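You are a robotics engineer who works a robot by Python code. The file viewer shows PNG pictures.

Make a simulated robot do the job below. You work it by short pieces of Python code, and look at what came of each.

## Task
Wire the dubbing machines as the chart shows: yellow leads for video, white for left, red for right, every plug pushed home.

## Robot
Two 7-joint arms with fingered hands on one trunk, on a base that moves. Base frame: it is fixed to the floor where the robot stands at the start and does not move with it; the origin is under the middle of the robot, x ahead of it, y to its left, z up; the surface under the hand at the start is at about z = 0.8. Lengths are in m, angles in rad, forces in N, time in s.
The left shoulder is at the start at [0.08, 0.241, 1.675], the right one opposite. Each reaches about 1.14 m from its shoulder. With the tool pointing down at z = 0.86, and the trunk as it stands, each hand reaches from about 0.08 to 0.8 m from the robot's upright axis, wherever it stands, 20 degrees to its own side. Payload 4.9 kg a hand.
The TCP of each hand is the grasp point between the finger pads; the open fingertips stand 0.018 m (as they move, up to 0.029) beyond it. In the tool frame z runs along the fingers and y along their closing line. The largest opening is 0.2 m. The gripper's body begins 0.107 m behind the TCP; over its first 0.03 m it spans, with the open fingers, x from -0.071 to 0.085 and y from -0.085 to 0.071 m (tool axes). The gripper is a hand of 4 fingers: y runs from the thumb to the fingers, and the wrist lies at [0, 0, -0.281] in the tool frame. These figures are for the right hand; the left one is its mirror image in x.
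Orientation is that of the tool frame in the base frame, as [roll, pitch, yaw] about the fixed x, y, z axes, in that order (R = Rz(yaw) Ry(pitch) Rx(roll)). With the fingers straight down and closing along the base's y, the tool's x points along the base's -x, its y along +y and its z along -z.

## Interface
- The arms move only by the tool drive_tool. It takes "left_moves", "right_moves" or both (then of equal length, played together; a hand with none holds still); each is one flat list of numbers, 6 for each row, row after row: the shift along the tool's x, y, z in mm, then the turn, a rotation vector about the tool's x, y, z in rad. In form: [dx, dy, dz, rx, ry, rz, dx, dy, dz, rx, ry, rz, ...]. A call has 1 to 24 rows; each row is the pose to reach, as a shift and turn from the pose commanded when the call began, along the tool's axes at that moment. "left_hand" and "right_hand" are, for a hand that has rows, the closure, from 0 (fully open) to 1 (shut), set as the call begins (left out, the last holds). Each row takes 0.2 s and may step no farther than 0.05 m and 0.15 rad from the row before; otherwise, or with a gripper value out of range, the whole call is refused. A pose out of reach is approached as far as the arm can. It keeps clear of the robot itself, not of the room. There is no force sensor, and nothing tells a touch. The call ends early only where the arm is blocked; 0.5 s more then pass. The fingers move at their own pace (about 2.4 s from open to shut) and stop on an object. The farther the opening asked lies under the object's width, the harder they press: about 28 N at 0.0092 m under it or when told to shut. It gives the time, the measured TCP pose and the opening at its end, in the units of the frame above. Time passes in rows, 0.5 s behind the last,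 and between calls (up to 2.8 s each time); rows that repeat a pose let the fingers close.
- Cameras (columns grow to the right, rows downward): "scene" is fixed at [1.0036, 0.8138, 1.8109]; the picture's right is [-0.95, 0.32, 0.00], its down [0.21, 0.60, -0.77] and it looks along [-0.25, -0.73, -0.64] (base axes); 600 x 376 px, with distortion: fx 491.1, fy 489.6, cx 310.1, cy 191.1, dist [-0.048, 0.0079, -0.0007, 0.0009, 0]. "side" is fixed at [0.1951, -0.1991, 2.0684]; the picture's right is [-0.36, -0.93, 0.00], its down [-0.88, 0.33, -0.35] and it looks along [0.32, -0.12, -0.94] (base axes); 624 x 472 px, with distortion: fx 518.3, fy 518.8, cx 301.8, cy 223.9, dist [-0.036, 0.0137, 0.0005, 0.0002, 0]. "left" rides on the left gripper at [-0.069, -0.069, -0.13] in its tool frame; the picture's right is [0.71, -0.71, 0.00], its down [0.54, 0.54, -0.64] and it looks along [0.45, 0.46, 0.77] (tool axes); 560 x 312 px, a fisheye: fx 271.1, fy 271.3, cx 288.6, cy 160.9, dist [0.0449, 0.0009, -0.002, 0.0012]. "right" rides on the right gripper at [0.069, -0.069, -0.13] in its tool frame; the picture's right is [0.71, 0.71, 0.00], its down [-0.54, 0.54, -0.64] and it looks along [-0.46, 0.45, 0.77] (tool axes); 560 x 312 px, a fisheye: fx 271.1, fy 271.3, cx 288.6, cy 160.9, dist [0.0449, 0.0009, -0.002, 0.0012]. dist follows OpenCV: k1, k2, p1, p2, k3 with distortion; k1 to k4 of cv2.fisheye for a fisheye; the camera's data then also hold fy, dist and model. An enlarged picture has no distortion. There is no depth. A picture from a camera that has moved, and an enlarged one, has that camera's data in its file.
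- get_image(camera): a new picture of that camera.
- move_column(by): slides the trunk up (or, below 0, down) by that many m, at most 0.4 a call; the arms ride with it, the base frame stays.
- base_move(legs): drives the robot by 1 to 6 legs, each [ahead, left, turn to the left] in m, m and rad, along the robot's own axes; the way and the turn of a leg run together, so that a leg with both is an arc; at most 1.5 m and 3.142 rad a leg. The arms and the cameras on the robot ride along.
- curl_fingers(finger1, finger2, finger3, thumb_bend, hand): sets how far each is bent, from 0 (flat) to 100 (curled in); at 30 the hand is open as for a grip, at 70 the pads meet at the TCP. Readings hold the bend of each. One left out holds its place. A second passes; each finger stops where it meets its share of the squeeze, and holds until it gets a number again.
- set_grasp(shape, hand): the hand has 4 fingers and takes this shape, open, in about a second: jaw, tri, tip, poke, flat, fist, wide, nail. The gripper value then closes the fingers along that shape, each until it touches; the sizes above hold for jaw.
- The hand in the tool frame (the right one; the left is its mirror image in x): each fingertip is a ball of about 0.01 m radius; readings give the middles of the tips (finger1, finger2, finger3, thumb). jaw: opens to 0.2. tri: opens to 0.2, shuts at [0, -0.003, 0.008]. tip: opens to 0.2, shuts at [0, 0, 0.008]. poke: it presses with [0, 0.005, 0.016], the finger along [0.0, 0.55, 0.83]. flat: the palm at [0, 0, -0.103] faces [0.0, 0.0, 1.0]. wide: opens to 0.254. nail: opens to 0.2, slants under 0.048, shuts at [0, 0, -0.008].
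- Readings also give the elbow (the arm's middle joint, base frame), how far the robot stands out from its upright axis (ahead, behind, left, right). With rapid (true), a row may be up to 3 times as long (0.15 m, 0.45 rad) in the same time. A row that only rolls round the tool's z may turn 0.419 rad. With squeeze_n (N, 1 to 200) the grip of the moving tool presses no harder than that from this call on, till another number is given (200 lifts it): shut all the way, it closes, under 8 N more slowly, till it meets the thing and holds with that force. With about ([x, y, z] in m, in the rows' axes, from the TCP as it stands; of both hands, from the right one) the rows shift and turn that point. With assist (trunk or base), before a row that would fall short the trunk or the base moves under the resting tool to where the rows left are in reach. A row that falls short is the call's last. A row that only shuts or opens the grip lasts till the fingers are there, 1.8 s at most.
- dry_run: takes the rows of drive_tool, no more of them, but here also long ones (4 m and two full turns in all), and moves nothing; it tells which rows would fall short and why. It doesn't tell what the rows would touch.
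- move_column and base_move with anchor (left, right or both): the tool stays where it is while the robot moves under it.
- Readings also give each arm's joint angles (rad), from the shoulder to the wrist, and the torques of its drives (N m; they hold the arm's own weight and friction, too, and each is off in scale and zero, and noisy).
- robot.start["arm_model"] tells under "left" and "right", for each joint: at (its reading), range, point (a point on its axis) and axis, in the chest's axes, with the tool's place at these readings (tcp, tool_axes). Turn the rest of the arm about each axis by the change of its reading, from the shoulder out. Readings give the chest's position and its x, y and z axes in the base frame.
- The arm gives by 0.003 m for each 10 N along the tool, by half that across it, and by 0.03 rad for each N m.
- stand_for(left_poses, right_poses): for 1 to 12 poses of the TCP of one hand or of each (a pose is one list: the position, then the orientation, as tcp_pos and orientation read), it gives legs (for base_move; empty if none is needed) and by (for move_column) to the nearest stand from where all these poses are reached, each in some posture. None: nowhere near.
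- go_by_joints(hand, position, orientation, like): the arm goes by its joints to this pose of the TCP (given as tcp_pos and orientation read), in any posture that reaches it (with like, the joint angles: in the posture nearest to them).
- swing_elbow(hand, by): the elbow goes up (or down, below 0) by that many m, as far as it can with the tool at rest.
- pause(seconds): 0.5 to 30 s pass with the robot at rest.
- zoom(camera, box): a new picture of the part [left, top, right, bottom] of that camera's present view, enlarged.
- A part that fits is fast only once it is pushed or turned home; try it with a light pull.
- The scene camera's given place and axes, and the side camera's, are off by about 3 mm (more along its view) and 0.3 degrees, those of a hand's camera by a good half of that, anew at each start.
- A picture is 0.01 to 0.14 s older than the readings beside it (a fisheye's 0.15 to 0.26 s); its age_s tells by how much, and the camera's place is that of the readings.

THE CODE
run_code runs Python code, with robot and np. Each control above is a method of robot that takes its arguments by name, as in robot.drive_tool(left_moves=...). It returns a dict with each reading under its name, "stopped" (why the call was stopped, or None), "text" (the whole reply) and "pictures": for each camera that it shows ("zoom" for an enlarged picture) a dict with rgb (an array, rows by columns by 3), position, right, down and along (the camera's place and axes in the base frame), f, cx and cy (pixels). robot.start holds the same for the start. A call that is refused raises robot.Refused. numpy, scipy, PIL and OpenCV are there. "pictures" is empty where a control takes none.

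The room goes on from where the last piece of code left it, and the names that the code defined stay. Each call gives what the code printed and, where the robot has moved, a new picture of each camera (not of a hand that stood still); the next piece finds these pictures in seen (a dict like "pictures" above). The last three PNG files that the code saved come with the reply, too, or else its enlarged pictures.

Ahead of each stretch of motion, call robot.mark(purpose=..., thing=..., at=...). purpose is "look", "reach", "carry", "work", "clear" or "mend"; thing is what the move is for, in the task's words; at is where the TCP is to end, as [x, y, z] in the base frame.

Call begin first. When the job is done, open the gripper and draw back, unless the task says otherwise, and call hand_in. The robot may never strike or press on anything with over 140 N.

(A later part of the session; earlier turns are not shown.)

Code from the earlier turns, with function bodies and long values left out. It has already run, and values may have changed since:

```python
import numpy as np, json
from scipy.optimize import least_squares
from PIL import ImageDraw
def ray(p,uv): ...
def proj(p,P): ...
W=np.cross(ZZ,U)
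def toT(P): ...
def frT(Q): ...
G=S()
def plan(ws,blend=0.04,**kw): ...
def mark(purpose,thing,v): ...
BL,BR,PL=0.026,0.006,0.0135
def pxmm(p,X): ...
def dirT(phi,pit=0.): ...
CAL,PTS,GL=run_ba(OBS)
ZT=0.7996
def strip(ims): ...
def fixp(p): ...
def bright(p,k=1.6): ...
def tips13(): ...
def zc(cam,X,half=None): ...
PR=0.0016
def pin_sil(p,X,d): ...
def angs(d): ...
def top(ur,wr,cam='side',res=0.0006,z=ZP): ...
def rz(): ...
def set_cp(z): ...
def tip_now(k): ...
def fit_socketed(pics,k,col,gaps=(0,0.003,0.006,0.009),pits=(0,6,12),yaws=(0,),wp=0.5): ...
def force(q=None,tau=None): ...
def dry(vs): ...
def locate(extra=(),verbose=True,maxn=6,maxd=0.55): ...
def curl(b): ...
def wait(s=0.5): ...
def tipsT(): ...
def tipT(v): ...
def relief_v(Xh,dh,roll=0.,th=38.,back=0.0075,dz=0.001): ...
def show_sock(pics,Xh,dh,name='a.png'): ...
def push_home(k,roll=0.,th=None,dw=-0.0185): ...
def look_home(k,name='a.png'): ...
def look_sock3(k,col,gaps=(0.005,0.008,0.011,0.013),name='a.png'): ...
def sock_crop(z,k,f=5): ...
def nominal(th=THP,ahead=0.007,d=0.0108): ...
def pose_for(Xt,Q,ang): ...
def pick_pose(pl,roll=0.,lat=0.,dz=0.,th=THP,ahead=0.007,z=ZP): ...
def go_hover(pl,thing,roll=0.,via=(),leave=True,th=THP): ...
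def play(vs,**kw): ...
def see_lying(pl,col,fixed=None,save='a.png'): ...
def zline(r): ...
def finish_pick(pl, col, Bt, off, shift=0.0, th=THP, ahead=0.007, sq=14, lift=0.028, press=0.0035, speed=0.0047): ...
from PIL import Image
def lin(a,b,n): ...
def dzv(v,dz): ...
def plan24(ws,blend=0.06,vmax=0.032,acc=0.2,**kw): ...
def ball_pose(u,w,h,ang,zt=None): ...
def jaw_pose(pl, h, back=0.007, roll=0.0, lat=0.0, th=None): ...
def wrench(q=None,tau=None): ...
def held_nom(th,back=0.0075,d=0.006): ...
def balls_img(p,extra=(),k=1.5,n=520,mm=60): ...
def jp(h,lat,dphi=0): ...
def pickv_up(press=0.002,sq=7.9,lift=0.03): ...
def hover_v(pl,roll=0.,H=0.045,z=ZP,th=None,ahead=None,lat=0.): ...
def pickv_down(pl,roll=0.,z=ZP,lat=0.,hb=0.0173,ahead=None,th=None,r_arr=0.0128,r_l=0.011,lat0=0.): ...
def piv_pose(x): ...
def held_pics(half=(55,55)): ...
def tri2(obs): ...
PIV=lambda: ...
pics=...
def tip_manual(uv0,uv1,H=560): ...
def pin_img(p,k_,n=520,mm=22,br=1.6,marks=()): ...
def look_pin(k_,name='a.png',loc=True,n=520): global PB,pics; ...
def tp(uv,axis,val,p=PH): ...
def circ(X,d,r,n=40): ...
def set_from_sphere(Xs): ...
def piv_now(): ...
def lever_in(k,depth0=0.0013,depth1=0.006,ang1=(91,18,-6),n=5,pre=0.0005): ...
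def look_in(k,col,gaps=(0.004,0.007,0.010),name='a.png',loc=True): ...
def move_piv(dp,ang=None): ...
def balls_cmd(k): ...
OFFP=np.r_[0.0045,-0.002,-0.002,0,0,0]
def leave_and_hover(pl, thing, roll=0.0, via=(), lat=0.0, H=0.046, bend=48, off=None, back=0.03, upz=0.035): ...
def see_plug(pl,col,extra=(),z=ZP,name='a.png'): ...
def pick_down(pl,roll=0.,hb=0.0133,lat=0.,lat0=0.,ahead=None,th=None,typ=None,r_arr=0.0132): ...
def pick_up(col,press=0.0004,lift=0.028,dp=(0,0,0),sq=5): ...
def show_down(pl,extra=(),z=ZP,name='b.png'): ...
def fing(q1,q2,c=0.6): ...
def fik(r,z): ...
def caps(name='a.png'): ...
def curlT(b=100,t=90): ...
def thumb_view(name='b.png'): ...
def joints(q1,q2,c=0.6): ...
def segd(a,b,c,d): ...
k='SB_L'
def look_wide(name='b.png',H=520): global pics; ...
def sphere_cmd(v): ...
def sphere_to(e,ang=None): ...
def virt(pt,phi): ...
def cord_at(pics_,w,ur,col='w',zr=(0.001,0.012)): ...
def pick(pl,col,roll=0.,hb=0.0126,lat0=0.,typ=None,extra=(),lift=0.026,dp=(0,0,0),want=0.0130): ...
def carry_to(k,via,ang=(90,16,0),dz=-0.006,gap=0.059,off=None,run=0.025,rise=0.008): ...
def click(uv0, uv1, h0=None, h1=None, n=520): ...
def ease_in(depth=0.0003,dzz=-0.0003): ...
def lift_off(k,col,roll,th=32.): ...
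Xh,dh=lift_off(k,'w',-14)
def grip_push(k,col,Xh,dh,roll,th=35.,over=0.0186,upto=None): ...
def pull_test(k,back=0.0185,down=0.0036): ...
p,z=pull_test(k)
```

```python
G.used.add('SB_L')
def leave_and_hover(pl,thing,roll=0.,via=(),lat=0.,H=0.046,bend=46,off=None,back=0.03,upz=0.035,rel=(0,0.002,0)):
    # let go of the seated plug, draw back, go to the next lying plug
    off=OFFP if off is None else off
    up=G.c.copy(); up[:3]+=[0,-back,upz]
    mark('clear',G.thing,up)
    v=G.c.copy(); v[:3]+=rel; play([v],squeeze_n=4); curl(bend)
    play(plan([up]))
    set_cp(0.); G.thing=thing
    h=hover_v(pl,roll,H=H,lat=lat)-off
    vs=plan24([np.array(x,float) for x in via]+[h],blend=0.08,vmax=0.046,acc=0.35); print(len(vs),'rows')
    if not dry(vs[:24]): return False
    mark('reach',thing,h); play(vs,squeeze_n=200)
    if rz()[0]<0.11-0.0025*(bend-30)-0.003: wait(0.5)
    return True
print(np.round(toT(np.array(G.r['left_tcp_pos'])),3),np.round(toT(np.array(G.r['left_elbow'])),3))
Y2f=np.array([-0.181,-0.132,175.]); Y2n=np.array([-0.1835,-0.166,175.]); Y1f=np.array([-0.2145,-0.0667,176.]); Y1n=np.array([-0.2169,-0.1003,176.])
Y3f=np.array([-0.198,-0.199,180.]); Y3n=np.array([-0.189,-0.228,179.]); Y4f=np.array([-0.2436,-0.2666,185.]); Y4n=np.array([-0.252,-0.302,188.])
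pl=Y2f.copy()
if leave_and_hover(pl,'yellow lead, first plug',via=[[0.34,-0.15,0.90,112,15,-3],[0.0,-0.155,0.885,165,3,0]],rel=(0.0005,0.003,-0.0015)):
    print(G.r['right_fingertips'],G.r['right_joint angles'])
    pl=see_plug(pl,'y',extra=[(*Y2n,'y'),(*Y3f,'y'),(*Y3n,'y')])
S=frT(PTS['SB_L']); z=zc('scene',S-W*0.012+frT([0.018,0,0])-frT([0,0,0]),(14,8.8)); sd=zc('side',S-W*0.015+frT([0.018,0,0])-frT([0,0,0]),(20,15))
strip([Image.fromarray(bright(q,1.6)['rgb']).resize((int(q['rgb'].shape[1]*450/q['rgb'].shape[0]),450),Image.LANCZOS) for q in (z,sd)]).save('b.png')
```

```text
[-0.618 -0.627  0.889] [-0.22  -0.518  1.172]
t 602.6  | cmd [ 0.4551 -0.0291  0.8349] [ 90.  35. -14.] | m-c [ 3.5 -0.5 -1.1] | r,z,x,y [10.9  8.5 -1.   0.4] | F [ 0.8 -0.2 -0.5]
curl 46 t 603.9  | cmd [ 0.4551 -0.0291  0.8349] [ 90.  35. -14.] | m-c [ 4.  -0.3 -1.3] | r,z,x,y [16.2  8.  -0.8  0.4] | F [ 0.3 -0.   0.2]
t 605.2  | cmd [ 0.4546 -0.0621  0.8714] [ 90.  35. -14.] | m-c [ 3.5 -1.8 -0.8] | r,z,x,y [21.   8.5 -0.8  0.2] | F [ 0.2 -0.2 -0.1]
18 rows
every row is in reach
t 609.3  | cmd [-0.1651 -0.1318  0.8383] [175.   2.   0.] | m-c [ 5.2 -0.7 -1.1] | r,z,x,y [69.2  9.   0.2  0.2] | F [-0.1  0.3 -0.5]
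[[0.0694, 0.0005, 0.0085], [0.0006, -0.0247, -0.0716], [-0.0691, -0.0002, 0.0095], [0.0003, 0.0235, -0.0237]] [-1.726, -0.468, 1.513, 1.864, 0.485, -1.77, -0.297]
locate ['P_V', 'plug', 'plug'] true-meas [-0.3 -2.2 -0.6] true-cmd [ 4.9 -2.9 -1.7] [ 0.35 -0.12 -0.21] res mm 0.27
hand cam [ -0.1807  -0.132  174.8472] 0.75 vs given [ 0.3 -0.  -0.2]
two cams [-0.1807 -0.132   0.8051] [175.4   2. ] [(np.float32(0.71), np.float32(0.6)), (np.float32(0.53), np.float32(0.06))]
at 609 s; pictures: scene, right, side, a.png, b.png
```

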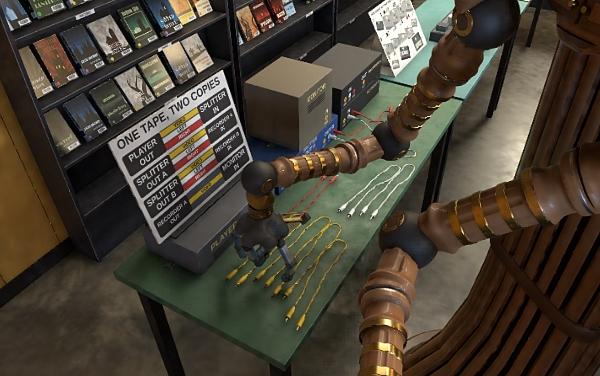

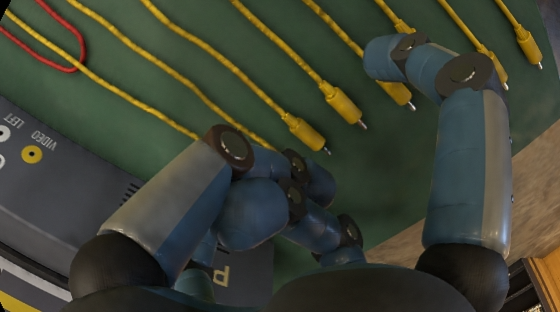

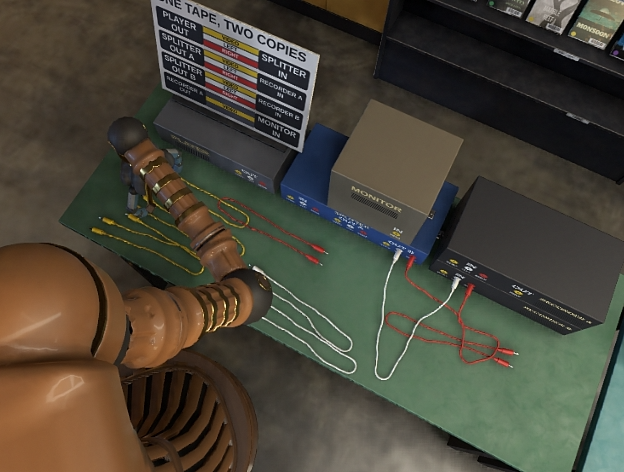

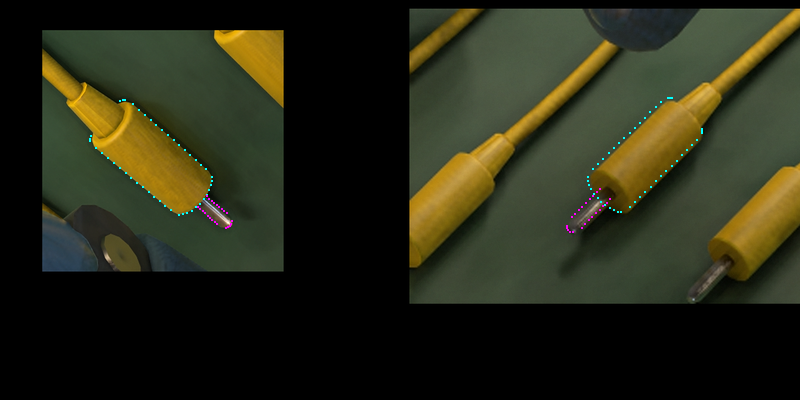

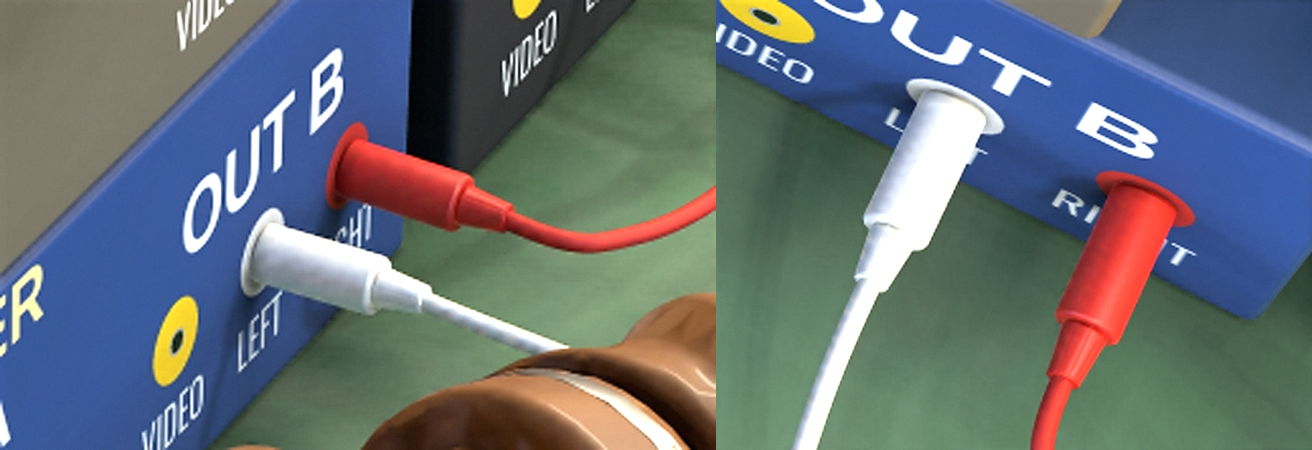

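```python
k='RB_V'; OFFR=np.r_[0.0047,-0.0016,-0.0018,0,0,0]
if pick(pl,'y',typ=[0.0048,-0.0025,-0.0017],extra=[(*Y2n,'y'),(*Y3f,'y'),(*Y3n,'y')]):
    z=zc('scene',G.P,(22,13.8)); Image.fromarray(bright(z,1.6)['rgb']).save('c.png')
    if carry_to(k,[[-0.125,-0.105,0.862,142,4,0],[-0.02,-0.10,0.875,98,6,0],[0.15,-0.125,0.882,70,8,0],[0.40,-0.155,0.882,64,10,-4],[0.572,-0.145,0.86,82,14,-11]],ang=(88,16,-15),dz=-0.007):
        look_wide(); look_pin(k,loc=False); tip_now(k)
else: look_wide()
```

```text
t 610.0  | cmd [-0.1651 -0.1311  0.835 ] [174.8   2.    0. ] | m-c [ 4.8 -2.1 -0.5] | r,z,x,y [69.2  9.   0.2  0.2] | F [ 0.1  0.  -0.2]
curl 100 t 611.3  | cmd [-0.1651 -0.1311  0.835 ] [174.8   2.    0. ] | m-c [ 4.8 -2.3 -0.4] | r,z,x,y [51.6  6.3  0.4  0.5] | F [ 0.   0.1 -1. ]
t 613.0  | cmd [-0.1651 -0.1311  0.821 ] [174.8   2.    0. ] | m-c [ 3.7 -2.4 -1.8] | r,z,x,y [26.4 -3.3 -0.4  0.2] | F [0.1 0.1 0.2]
t 616.5  | cmd [-0.1651 -0.1311  0.8042] [174.8   2.    0. ] | m-c [ 4.4 -3.2 -1.5] | r,z,x,y [ 10.9 -10.8   1.1   0.1] | F [-0.3 -0.2 -2.6]
locate ['plug'] true-meas [-0.3 -0.7  0.3] true-cmd [ 4.  -3.9 -1.2] [ 0.28  0.04 -0.28] res mm 0.05
balls z 14.2 final 14.2 press 1.2 rear face [-1.3  6.8 -2.3]
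t 617.2  | cmd [-0.1651 -0.1311  0.803 ] [174.8   2.    0. ] | m-c [ 4.  -3.2 -0.6] | r,z,x,y [ 10.5 -10.3   0.7  -0.5] | F [-1.1  0.1 -5.3]
curl 100 t 618.5  | cmd [-0.1651 -0.1311  0.803 ] [174.8   2.    0. ] | m-c [ 3.9 -3.2 -0.6] | r,z,x,y [ 9.6 -9.   1.4 -0.1] | F [-0.8  0.3 -4.5]
t 619.9  | cmd [-0.1651 -0.1311  0.829 ] [174.8   2.    0. ] | m-c [ 2.7 -2.7 -3. ] | r,z,x,y [10.6 -9.9  1.3 -0.7] | F [ 0.3  0.  -0.5]
[[0.0118, -0.0012, -0.0098], [0.0005, -0.0192, -0.0731], [-0.0093, -0.0002, -0.0099], [-0.0001, 0.024, -0.0273]]
29 rows
every row is in reach
t 626.8  | cmd [ 0.5757 -0.0525  0.8285] [ 88.  16. -15.] | m-c [ 4.4 -0.9 -1.3] | r,z,x,y [10.2 -9.6  1.6 -0.5] | F [ 0.5  0.6 -0.2]
([0.0118, -0.0012, -0.0098], [-0.0087, 0.0001, -0.0095]) [-0.49, -0.885, 1.3, 1.696, 0.555, -1.183, 0.106]
locate ['RB_V'] true-meas [ 1.  -0.8 -0.4] true-cmd [ 5.4 -1.7 -1.6] [ 0.15  0.24 -0.18] res mm 0.08
tip-socket mm [ -0.2 -12.4   2.1] [91.1 10.8]
at 627 s; pictures: scene, right, side, c.png, b.png, a.png
```

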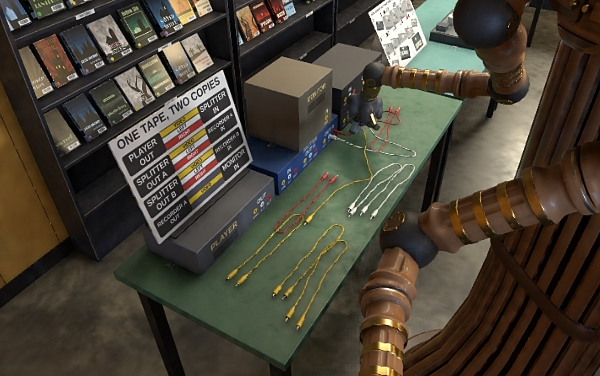

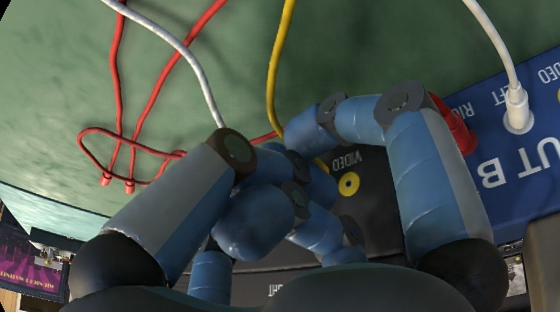

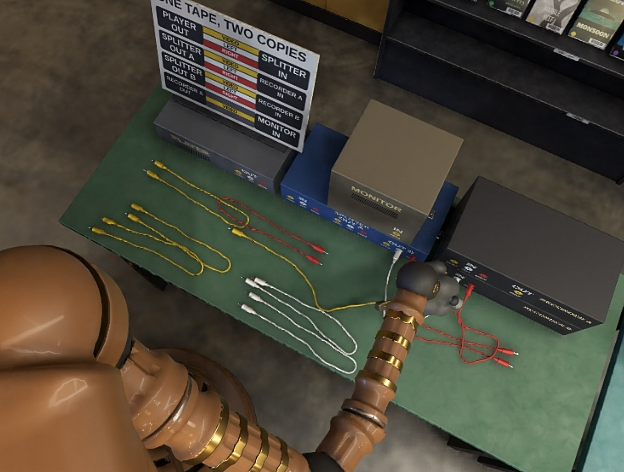

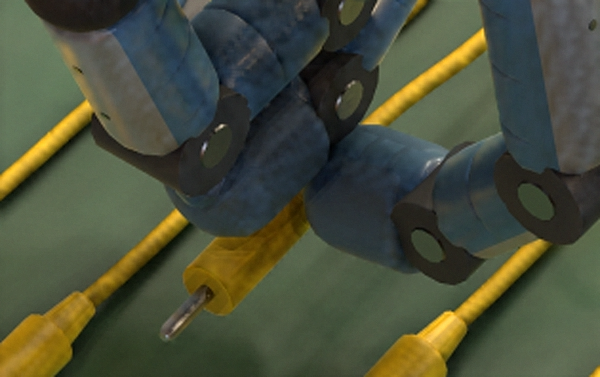

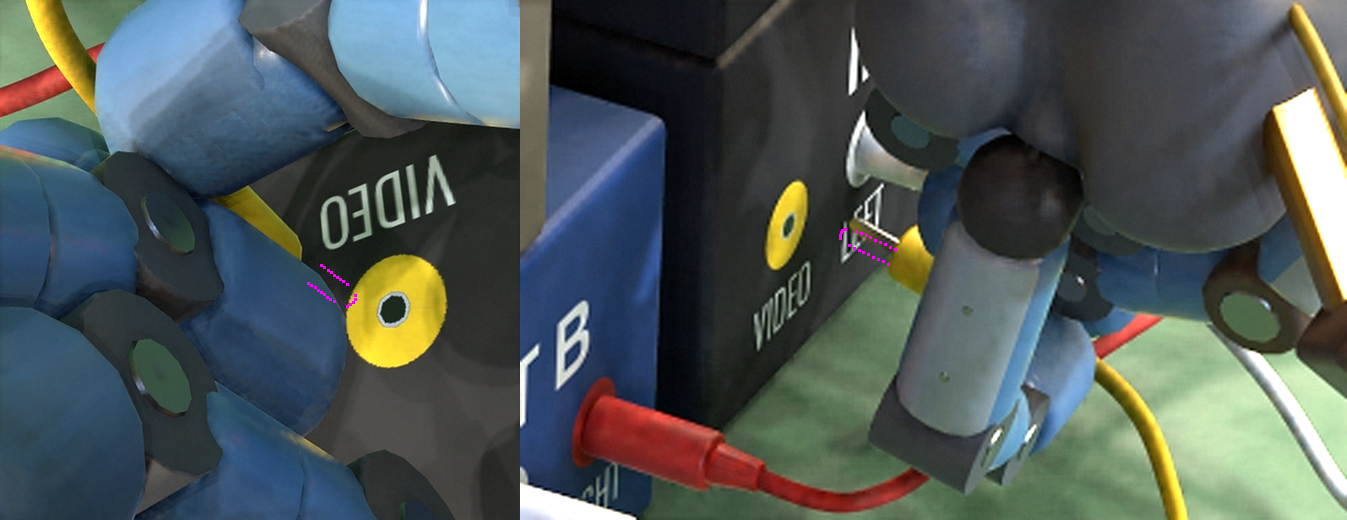

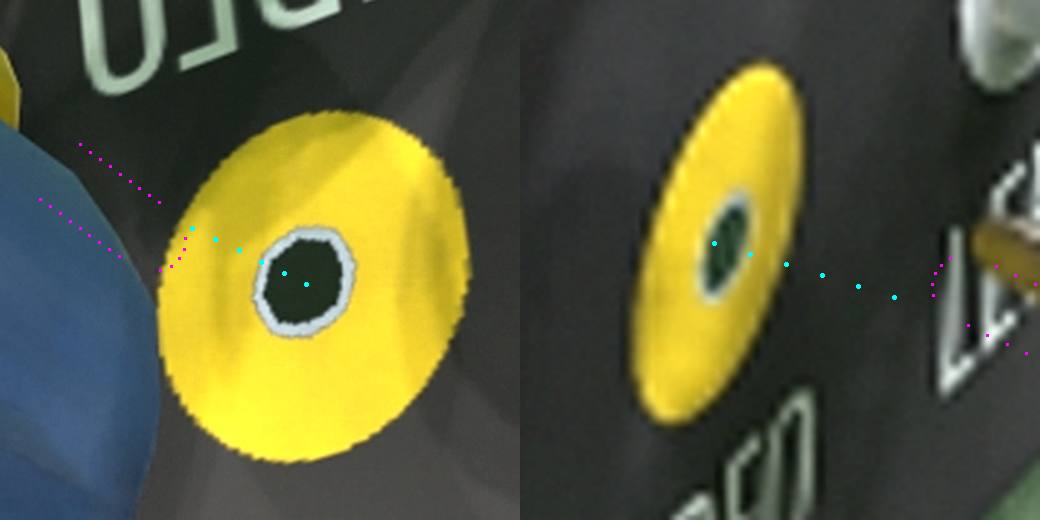

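```python
def ray_axis(p,uv,X,d):
    o,r=ray(p,np.array(uv,float)); n=np.cross(r,d); return abs((X-o)@n)/np.linalg.norm(n)
def ray_rim(p,uv,X,d):
    o,r=ray(p,np.array(uv,float)); C=circ(X+d*(BL/2-0.0003),d,BR,n=360)-o; return np.linalg.norm(C-np.outer(C@r,r),axis=1).min()
def fit_edge(tip1,h1,side=(),rim=(),wide=None,n=520):
    # tip1,h1: clicks in the scene half of look_pin's picture; side, rim: clicks in the hand half of look_wide's picture
    p1,b=pics[1],PB[1]; f=lambda a:(np.array(a,float)-[n,0])/b[1]+np.array(b[0][:2])-0.5
    uv=f(tip1)-(f(h1)-proj(p1,frT(PTS[k]))[0]); p0=(G.wide if wide is None else wide)[0]; s=p0['rgb'].shape[0]/520
    def res(y):
        Xt,dt=piv_pose(y); X=G.tP+G.tR@Xt; d=G.tR@dt; Sp=X+d*(BL/2+PL-PR)
        out=list((proj(p1,Sp)[0]-uv)/pxmm(p1,Sp)/0.2)
        out+=[(ray_axis(p0,np.array(a)*s-.5,X,d)-BR)*1000/0.15 for a in side]+[ray_rim(p0,np.array(a)*s-.5,X,d)*1000/0.2 for a in rim]
        return np.r_[out,y[0]/2,y[1]/30,y[2]/30,y[3]/0.6,y[4]/0.8]
    r=min((least_squares(res,np.array([0,a,b_,0,0.]),diff_step=None,x_scale=1) for a in (-5,3) for b_ in (-6,0)),key=lambda r:r.cost)
    G.x=r.x; G.Xt,G.dt=piv_pose(G.x); G.off=G.t-G.c; G.e_s=toT(G.tP+G.tR@(G.Xt+G.dt*(BL/2+PL-PR)))-PTS[k]
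    print('fit',np.round(r.x,1),'res',np.round(r.fun[:-5],1),'sphere-socket',np.round(G.e_s*1000,1),'world',angs(G.tR@G.dt))
def look_wide(name='b.png',H=520,loc=True):
    if loc: locate()
    G.wide=held_pics(); ims=[]
    for p in G.wide:
        s=H/p['rgb'].shape[0]; I=Image.fromarray(bright(p,1.7)['rgb']).resize((int(p['rgb'].shape[1]*s),H),Image.LANCZOS); dr=ImageDraw.Draw(I)
        X,d=G.tP+G.tR@G.Xt,G.tR@G.dt
        for a,b in pin_sil(p,X,d)[0]: a=(a+.5)*s; b=(b+.5)*s; dr.rectangle([a-1,b-1,a+1,b+1],fill='magenta')
        for a,b in proj(p,circ(X+d*BL/2,d,BR,24)): a=(a+.5)*s; b=(b+.5)*s; dr.rectangle([a-.5,b-.5,a+.5,b+.5],fill='cyan')
        ims.append(I)
    strip(ims).save(name)
G.wide=held_pics()
fit_edge((1000,247),(726,245),side=[(251,189),(272,208),(294,230)],rim=[(301,245),(301,257)])
look_wide(loc=False)
```

```text
fit [  2.7 -11.3  -9.6   0.1   1.1] res [ 0.5  1.1 -0.4  0.9  0.9  0.7  0.9] sphere-socket [  9.1 -10.8  -1.9] world [80.3  7. ]
at 627 s; pictures: b.png
```

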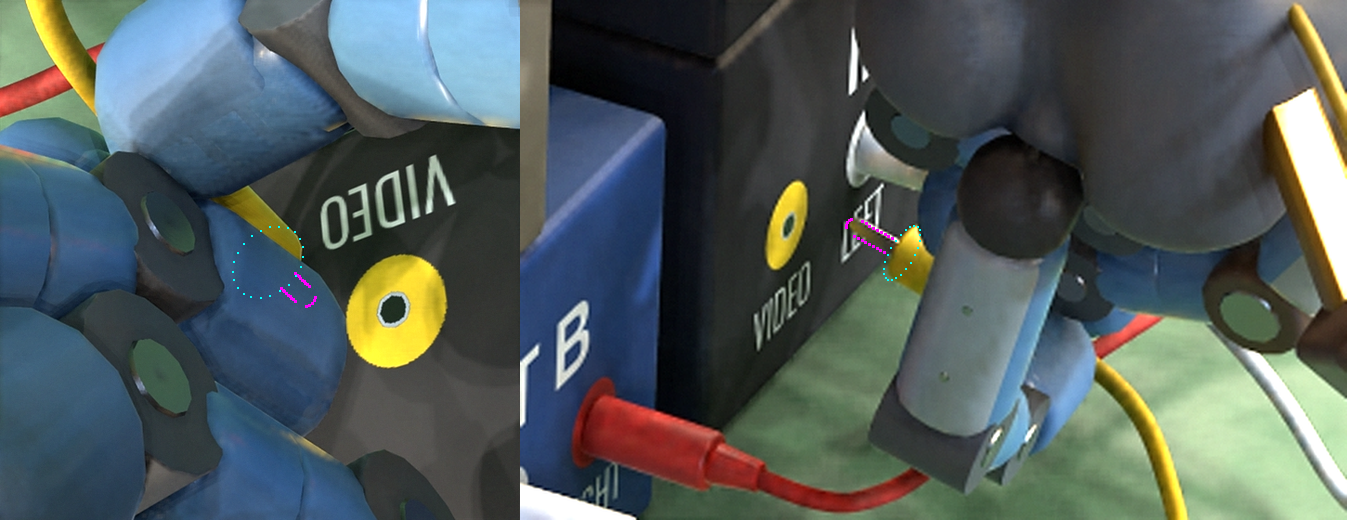

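```python
v=sphere_to([0.0005,-0.005,0.0],[90,17,-12]); print(np.round(v,4))
mark('carry',G.thing,v); play(plan([v],vmax=0.008,wmax=0.08))
look_wide(); look_pin(k,loc=False); tip_now(k)
```

```text
[  0.5686  -0.0467   0.8298  90.      17.     -12.    ]
t 628.0  | cmd [ 0.5686 -0.0467  0.8298] [ 90.  17. -12.] | m-c [ 4.4 -0.8 -2.3] | r,z,x,y [10.2 -9.6  1.6 -0.5] | F [-0.  -0.   0.4]
locate ['RB_V'] true-meas [ 0.5 -0.   0.6] true-cmd [ 5.  -0.9 -1.8] [0.21 0.12 0.03] res mm 0.06
tip-socket mm [ 0.3 -2.5 -0. ] [82.1  7.4]
at 628 s; pictures: scene, right, side, b.png, a.png
```

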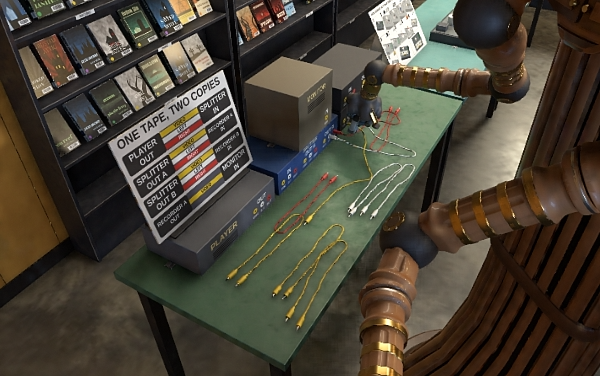

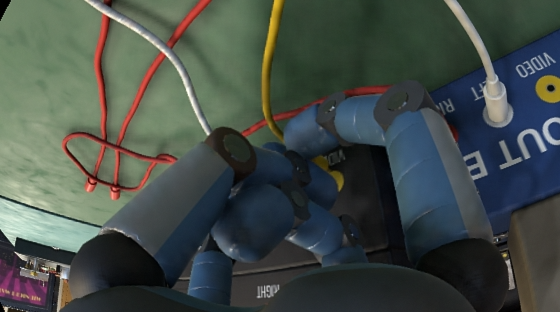

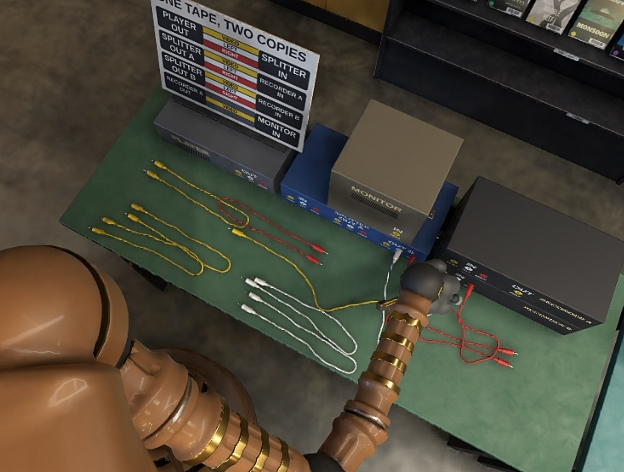

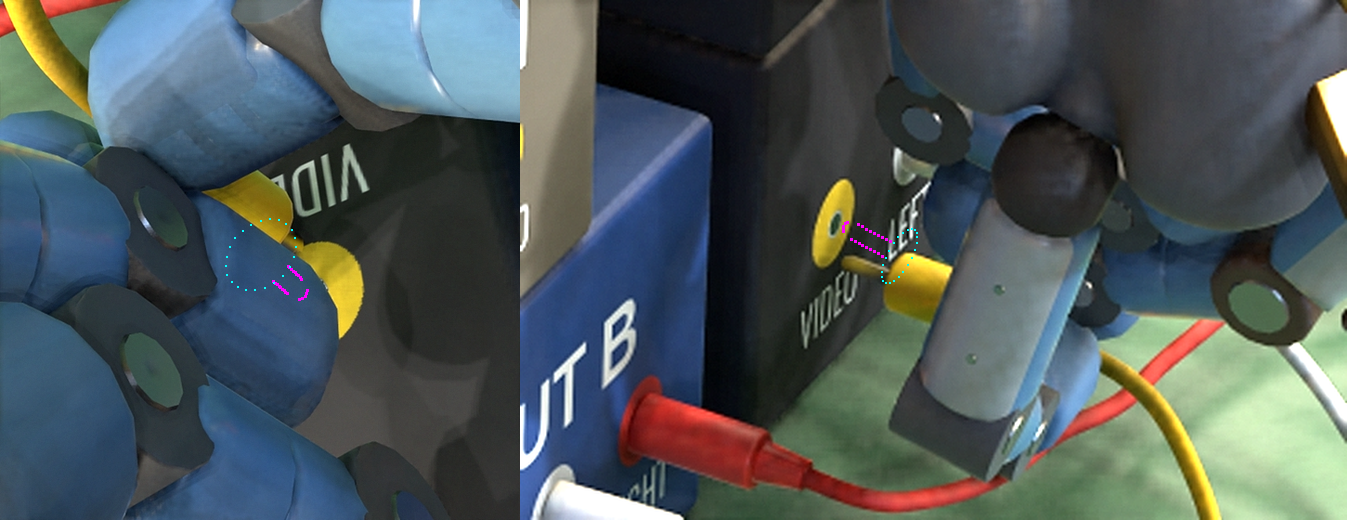

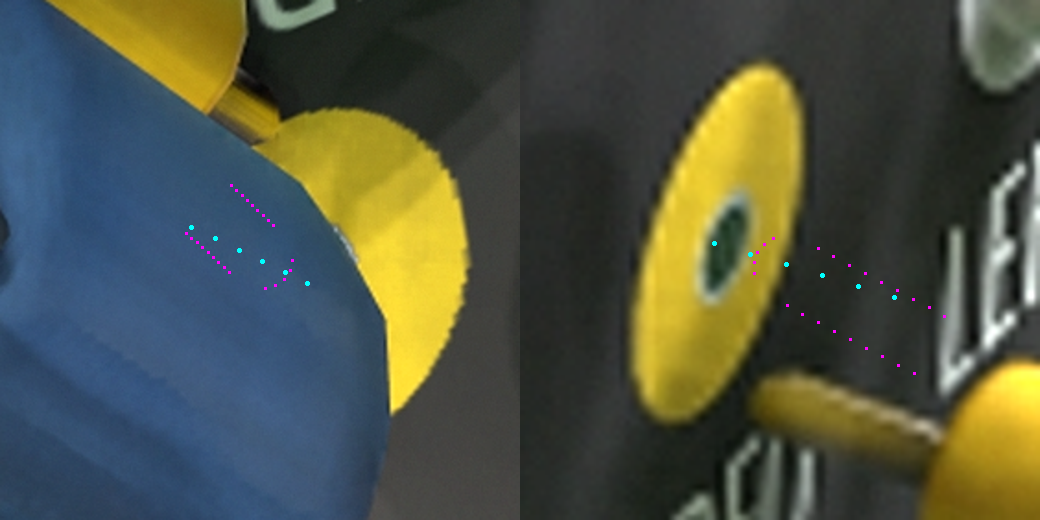

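```python
Xs=click((253,119),(779,402),None,(726,245))
v=sphere_to([0.0,-0.0042,0.0],G.c[3:]); print(np.round(v,4))
mark('carry',G.thing,v); play(plan([v],vmax=0.004,wmax=0.08))
look_pin(k); tip_now(k)
```

```text
res mm [-0.02  0.09 -0.01  0.07]
sphere-socket [-0.3 -3.5 -7.9] slide,pitch,yaw [  3.2 -21.3  -7.4] world [82.6 -2.8]
[  0.5689  -0.0474   0.8378  90.      17.     -12.    ]
t 629.2  | cmd [ 0.5689 -0.0474  0.8378] [ 90.  17. -12.] | m-c [ 4.1 -1.7 -1.2] | r,z,x,y [10.2 -9.6  1.6 -0.5] | F [-0.2 -0.5  1.3]
locate ['SB_V', 'RB_V'] true-meas [ 1.   1.1 -1.8] true-cmd [ 5.1 -0.6 -2.9] [ 0.2   0.09 -0.02] res mm 0.11
tip-socket mm [ 0.4 -2.4 -1.3] [82.5 -2.8]
at 629 s; pictures: scene, right, side, a.png
```

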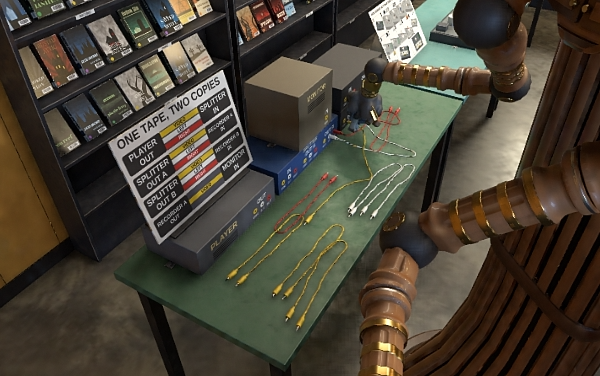

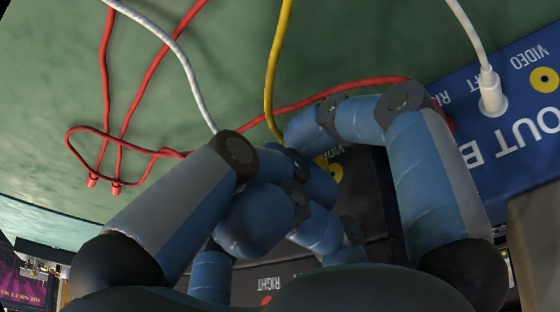

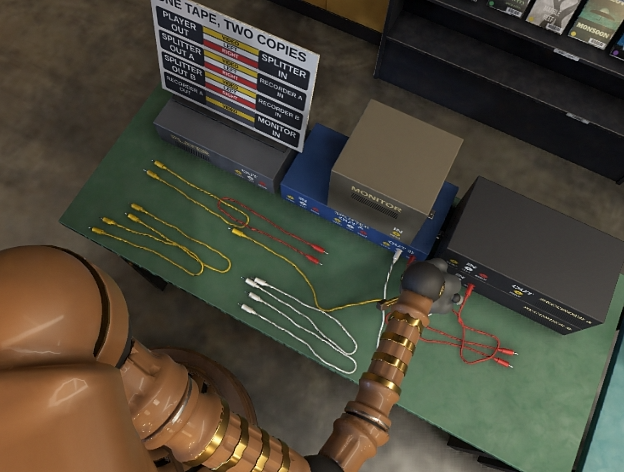

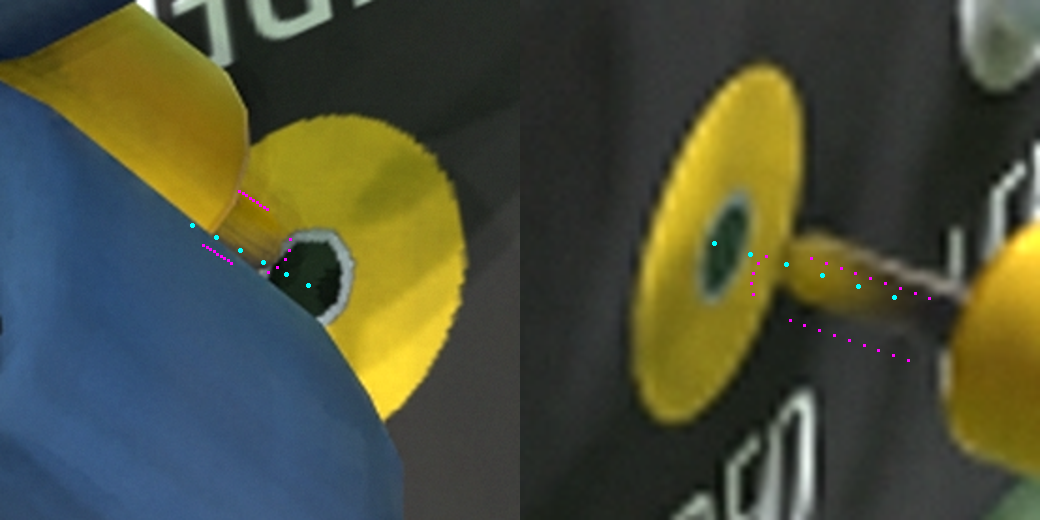

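```python
Xs=click((264,235),(812,267),(305,281),(726,245))
def ease_in(depth=0.0005,dzz=0.):
    e=G.e_s; a=G.c.copy(); a[:3]+=[-e[0],max(0,-e[1]-0.003),-e[2]+dzz]; b=G.c.copy(); b[:3]+=[-e[0],-e[1]+depth,-e[2]+dzz]
    mark('carry',G.thing,b); play([(G.c+a)/2,a,(a+b)/2,b])
ease_in(0.0006)
look_pin(k); tip_now(k)
```

```text
res mm [-0.11  0.56 -0.04  0.47]
sphere-socket [-0.9 -5.2  0.2] slide,pitch,yaw [  1.9 -19.5  -6.6] world [83.6 -1.2]
t 630.4  | cmd [ 0.5698 -0.0417  0.8375] [ 90.  17. -12.] | m-c [ 4.1 -0.2 -2.7] | r,z,x,y [10.2 -9.6  1.6 -0.5] | F [0.7 0.3 0.4]
locate ['SB_V', 'RB_V'] true-meas [ 1.  -0.6  0.4] true-cmd [ 5.1 -0.8 -2.4] [0.21 0.11 0.02] res mm 0.09
tip-socket mm [0.2 2.  0.6] [83.6 -1.1]
at 630 s; pictures: scene, right, side, a.png
```

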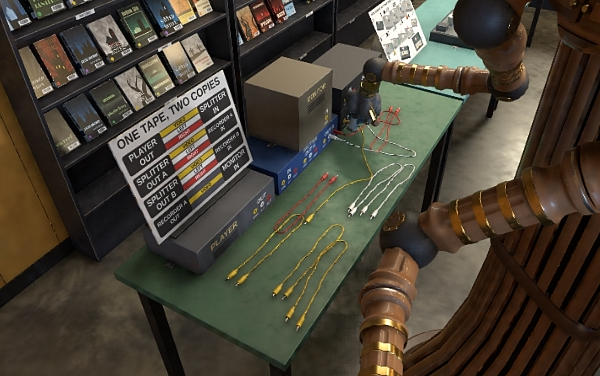

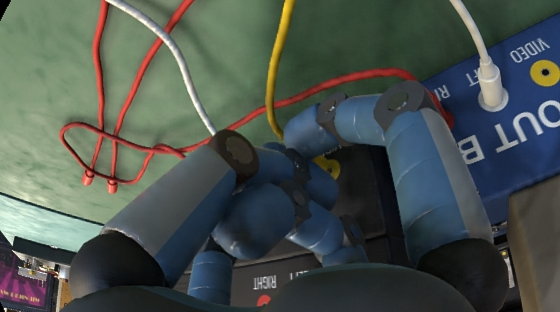

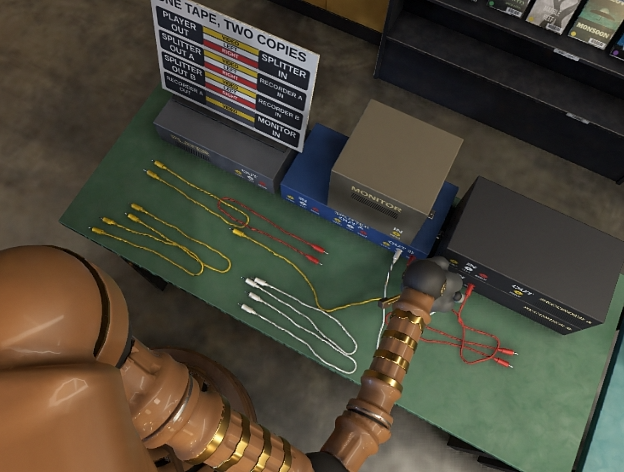

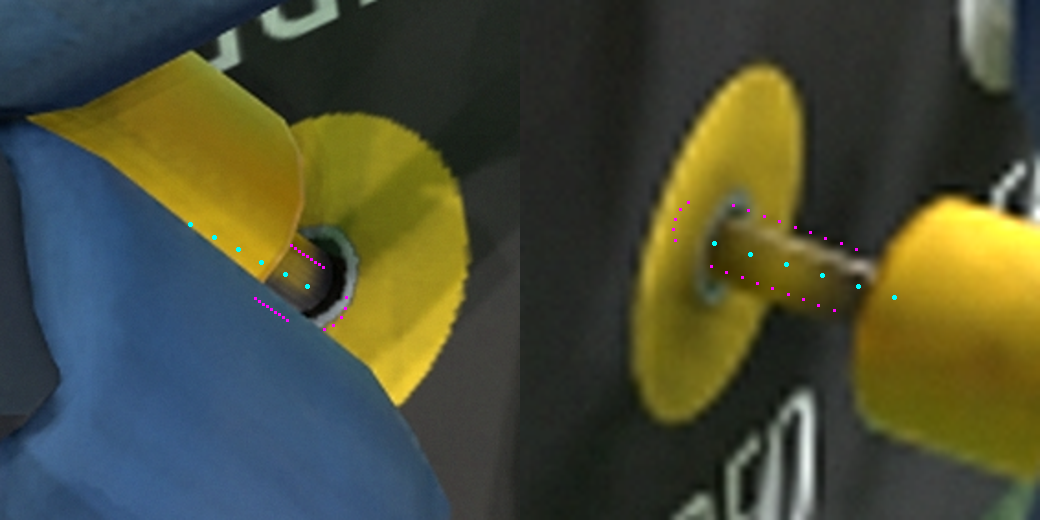

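```python
lever_in(k,depth0=0.0018,depth1=0.0065,ang1=(90,18,-12),n=3)
print(G.r['right_fingertips']); Xh,dh=look_in(k,'y',gaps=(0.005,0.008,0.011),name='b.png')
if G.sock[0]<11.6 and force()[1]>1.2: Xh,dh=lift_off(k,'y',-14)
```

```text
pivot [ -5.4 -47.5   1.6] L 49.6
t 631.6  | cmd [ 0.5752 -0.0373  0.8363] [ 90.  18. -12.] | m-c [ 3.3 -0.  -1.4] | r,z,x,y [10.2 -9.9  1.6 -0.5] | F [ 0.7  0.8 -0.5]
[[0.0118, -0.0012, -0.0098], [0.0002, -0.0204, -0.0736], [-0.0086, 0.0001, -0.01], [-0.0005, 0.0243, -0.027]]
locate ['RB_V'] true-meas [ 1.  -0.5  0.2] true-cmd [ 4.3 -0.5 -1.2] [0.04 0.03 0.03] res mm 0.08
gap mm 11.4 pitch 13.4 yaw -1.2 score 0.15
relief [ -0.9 -42.2 -10.1] pivot [ -0.8 -42.9   1.5] balls [ -2.6 -45.7   8.3]
at 632 s; pictures: scene, right, side, b.png
```

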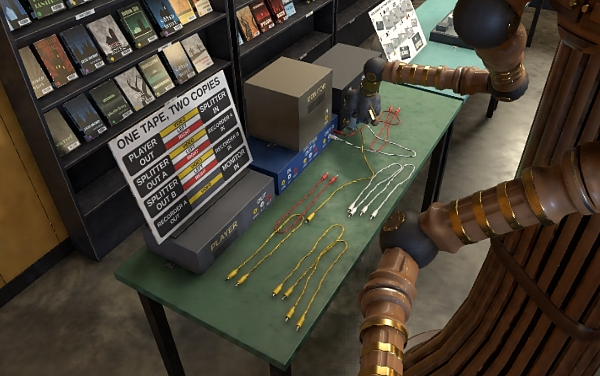

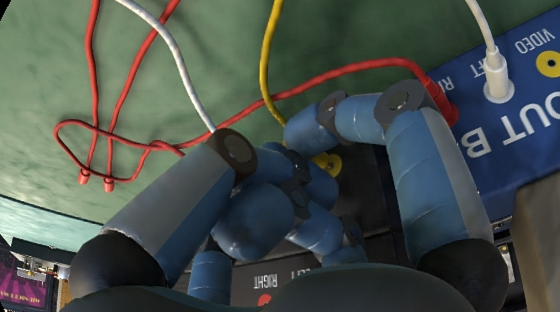

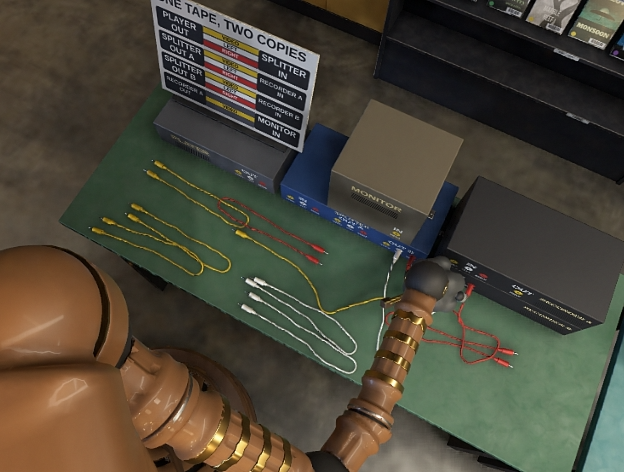

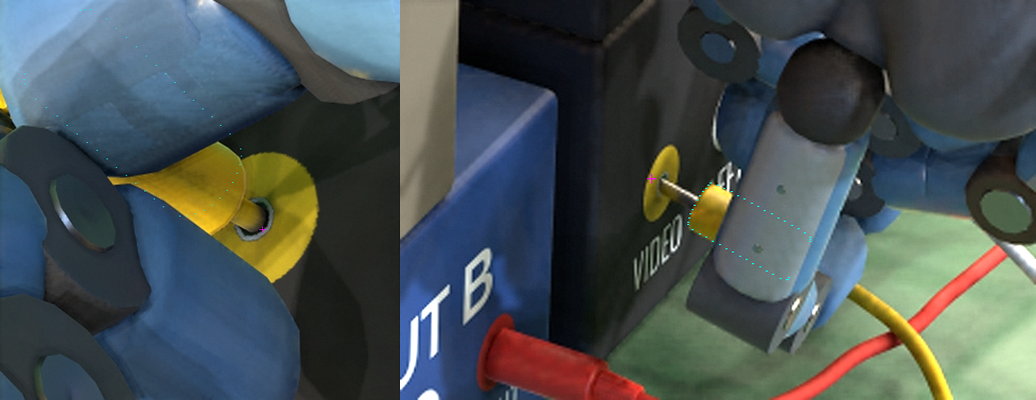

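```python
Xh,dh=lift_off(k,'y',-14)
```

```text
t 633.6  | cmd [ 0.5743 -0.0419  0.8536] [ 90.  32. -14.] | m-c [ 4.7 -1.1 -1.4] | r,z,x,y [  9.1 -10.2   2.   -0.8] | F [ 0.3 -0.3  0.8]
curl 65.5 t 634.9  | cmd [ 0.5743 -0.0419  0.8536] [ 90.  32. -14.] | m-c [ 4.6 -1.1 -1.3] | r,z,x,y [16.   2.3 -0.8 -0.2] | F [ 0.3 -0.2  0.4]
[[0.0151, 0.0003, 0.0024], [0.0001, -0.0241, -0.0712], [-0.0168, -0.0006, 0.0023], [0.0006, 0.0241, -0.029]]
locate ['SB_V', 'RA_L', 'RA_R'] true-meas [ 0.4  0.3 -0.2] true-cmd [ 5.  -0.8 -1.5] [ 0.06  0.17 -0.31] res mm 0.11
gap mm 11.9 pitch 10.8 yaw -4.1 score 0.22
relief in tool [ 10.  -10.3  29.1] tips [ 0.0004 -0.0502  0.0214]
at 635 s; pictures: scene, right, side, a.png
```

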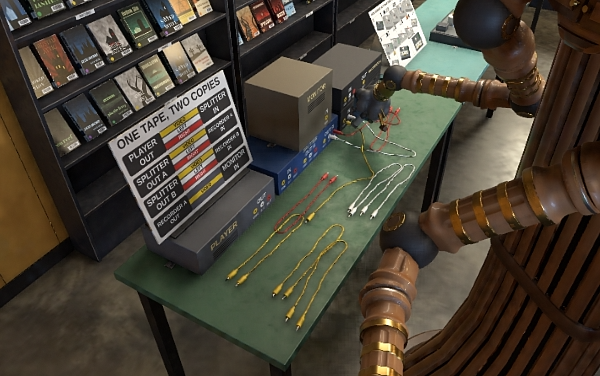

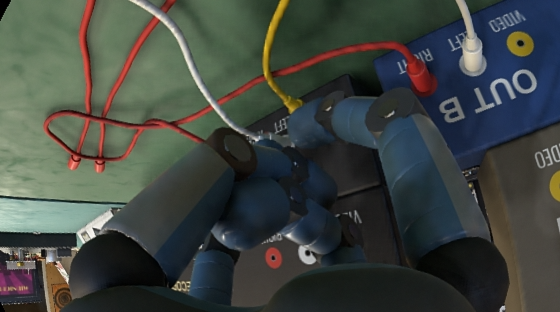

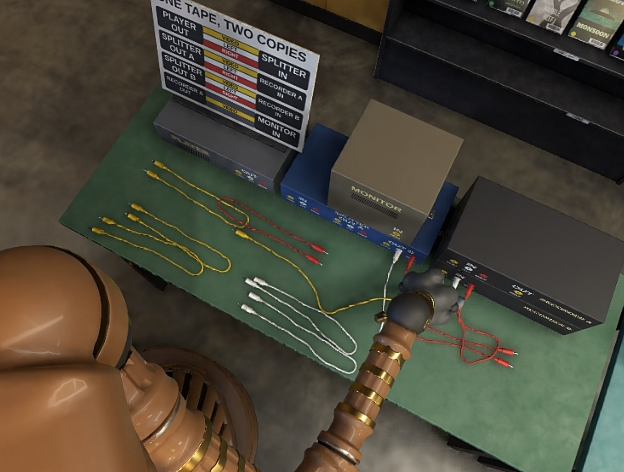

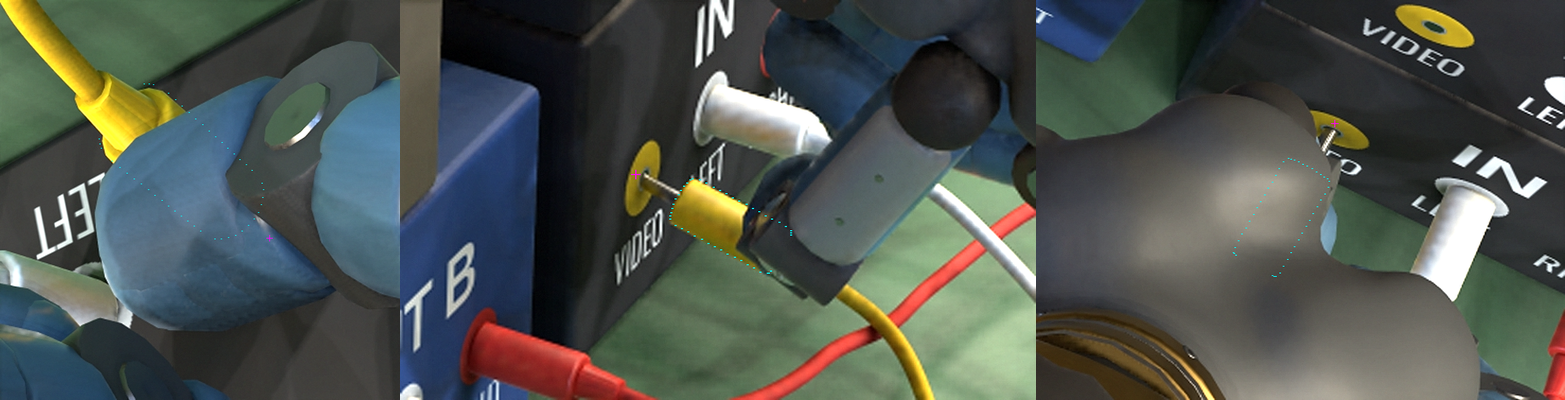

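```python
S=frT(PTS[k]); p=fixp(zc('right',S-W*0.02)); z=zc('scene',S-W*0.02,(20,12.5))
Xh2,dh2=fit_socketed([p,z],k,'y',gaps=(0.011,0.012),pits=(9,13),yaws=(-5,-1))
print(np.round((toT(Xh2-dh2*0.0202)-PTS[k])*1000,1),np.round((toT(Xh-dh*0.0202)-PTS[k])*1000,1))
if np.linalg.norm(Xh2-Xh)<0.004: Xh=(Xh+Xh2)/2; dh=(dh+dh2)/np.linalg.norm(dh+dh2)
grip_push(k,'y',Xh,dh,-16)
```

```text
gap mm 12.0 pitch 10.3 yaw -4.3 score 0.27
[ -3.4 -44.3  -8.1] [ -3.2 -44.2  -8.5]
grip at [ -3.3 -44.3  -8.8]
t 636.5  | cmd [ 0.5703 -0.0391  0.8282] [ 85.8  37.  -16. ] | m-c [ 3.2 -1.9 -1.3] | r,z,x,y [22.3  7.9 -0.1  0.4] | F [ 0.1 -0.5  0.1]
locate ['SB_V', 'RB_V', 'RA_R'] true-meas [0.9 0.3 0.7] true-cmd [ 4.1 -1.6 -0.6] [ 0.42 -0.1   0.01] res mm 0.09
miss [ 0.9  0.8 -0.9]
curl 70 t 637.8  | cmd [ 0.5703 -0.0391  0.8282] [ 85.8  37.  -16. ] | m-c [ 3.8 -2.9 -1.2] | r,z,x,y [11.4 10.4  1.  -0. ] | F [ 0.5  2.6 -0.3]
curl 100 t 638.7  | cmd [ 0.5703 -0.0391  0.8282] [ 85.8  37.  -16. ] | m-c [ 3.6 -2.4 -1.1] | r,z,x,y [10.1  9.4  1.1 -0.9] | F [0.2 1.3 0.3]
([0.0112, -0.0005, 0.0096], [-0.009, -0.0013, 0.0093])
t 640.3  | cmd [ 0.5739 -0.0249  0.8377] [ 90.  35. -16.] | m-c [ 5.7 -6.2 -1. ] | r,z,x,y [10.4  8.8  0.6 -6.2] | F [ 1.3 13.3 -0.9]
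([0.0109, -0.0058, 0.0088], [-0.0098, -0.0067, 0.0088])
t 641.5  | cmd [ 0.5739 -0.013   0.8396] [ 90.  35. -16.] | m-c [  5.2 -11.3  -0.8] | r,z,x,y [ 10.2   8.3   0.5 -11.8] | F [ 1.6 24.8 -1.1]
([0.0107, -0.0116, 0.0086], [-0.0097, -0.012, 0.008])
locate ['SB_V', 'RB_V', 'RA_L', 'RA_R'] true-meas [ 1.1  0.2 -0.5] true-cmd [  6.3 -11.   -1.3] [-0.02 -0.83  0.05] res mm 0.13
balls [  2.9 -38.   -4. ]
at 641 s; pictures: scene, right, side, a.png
```

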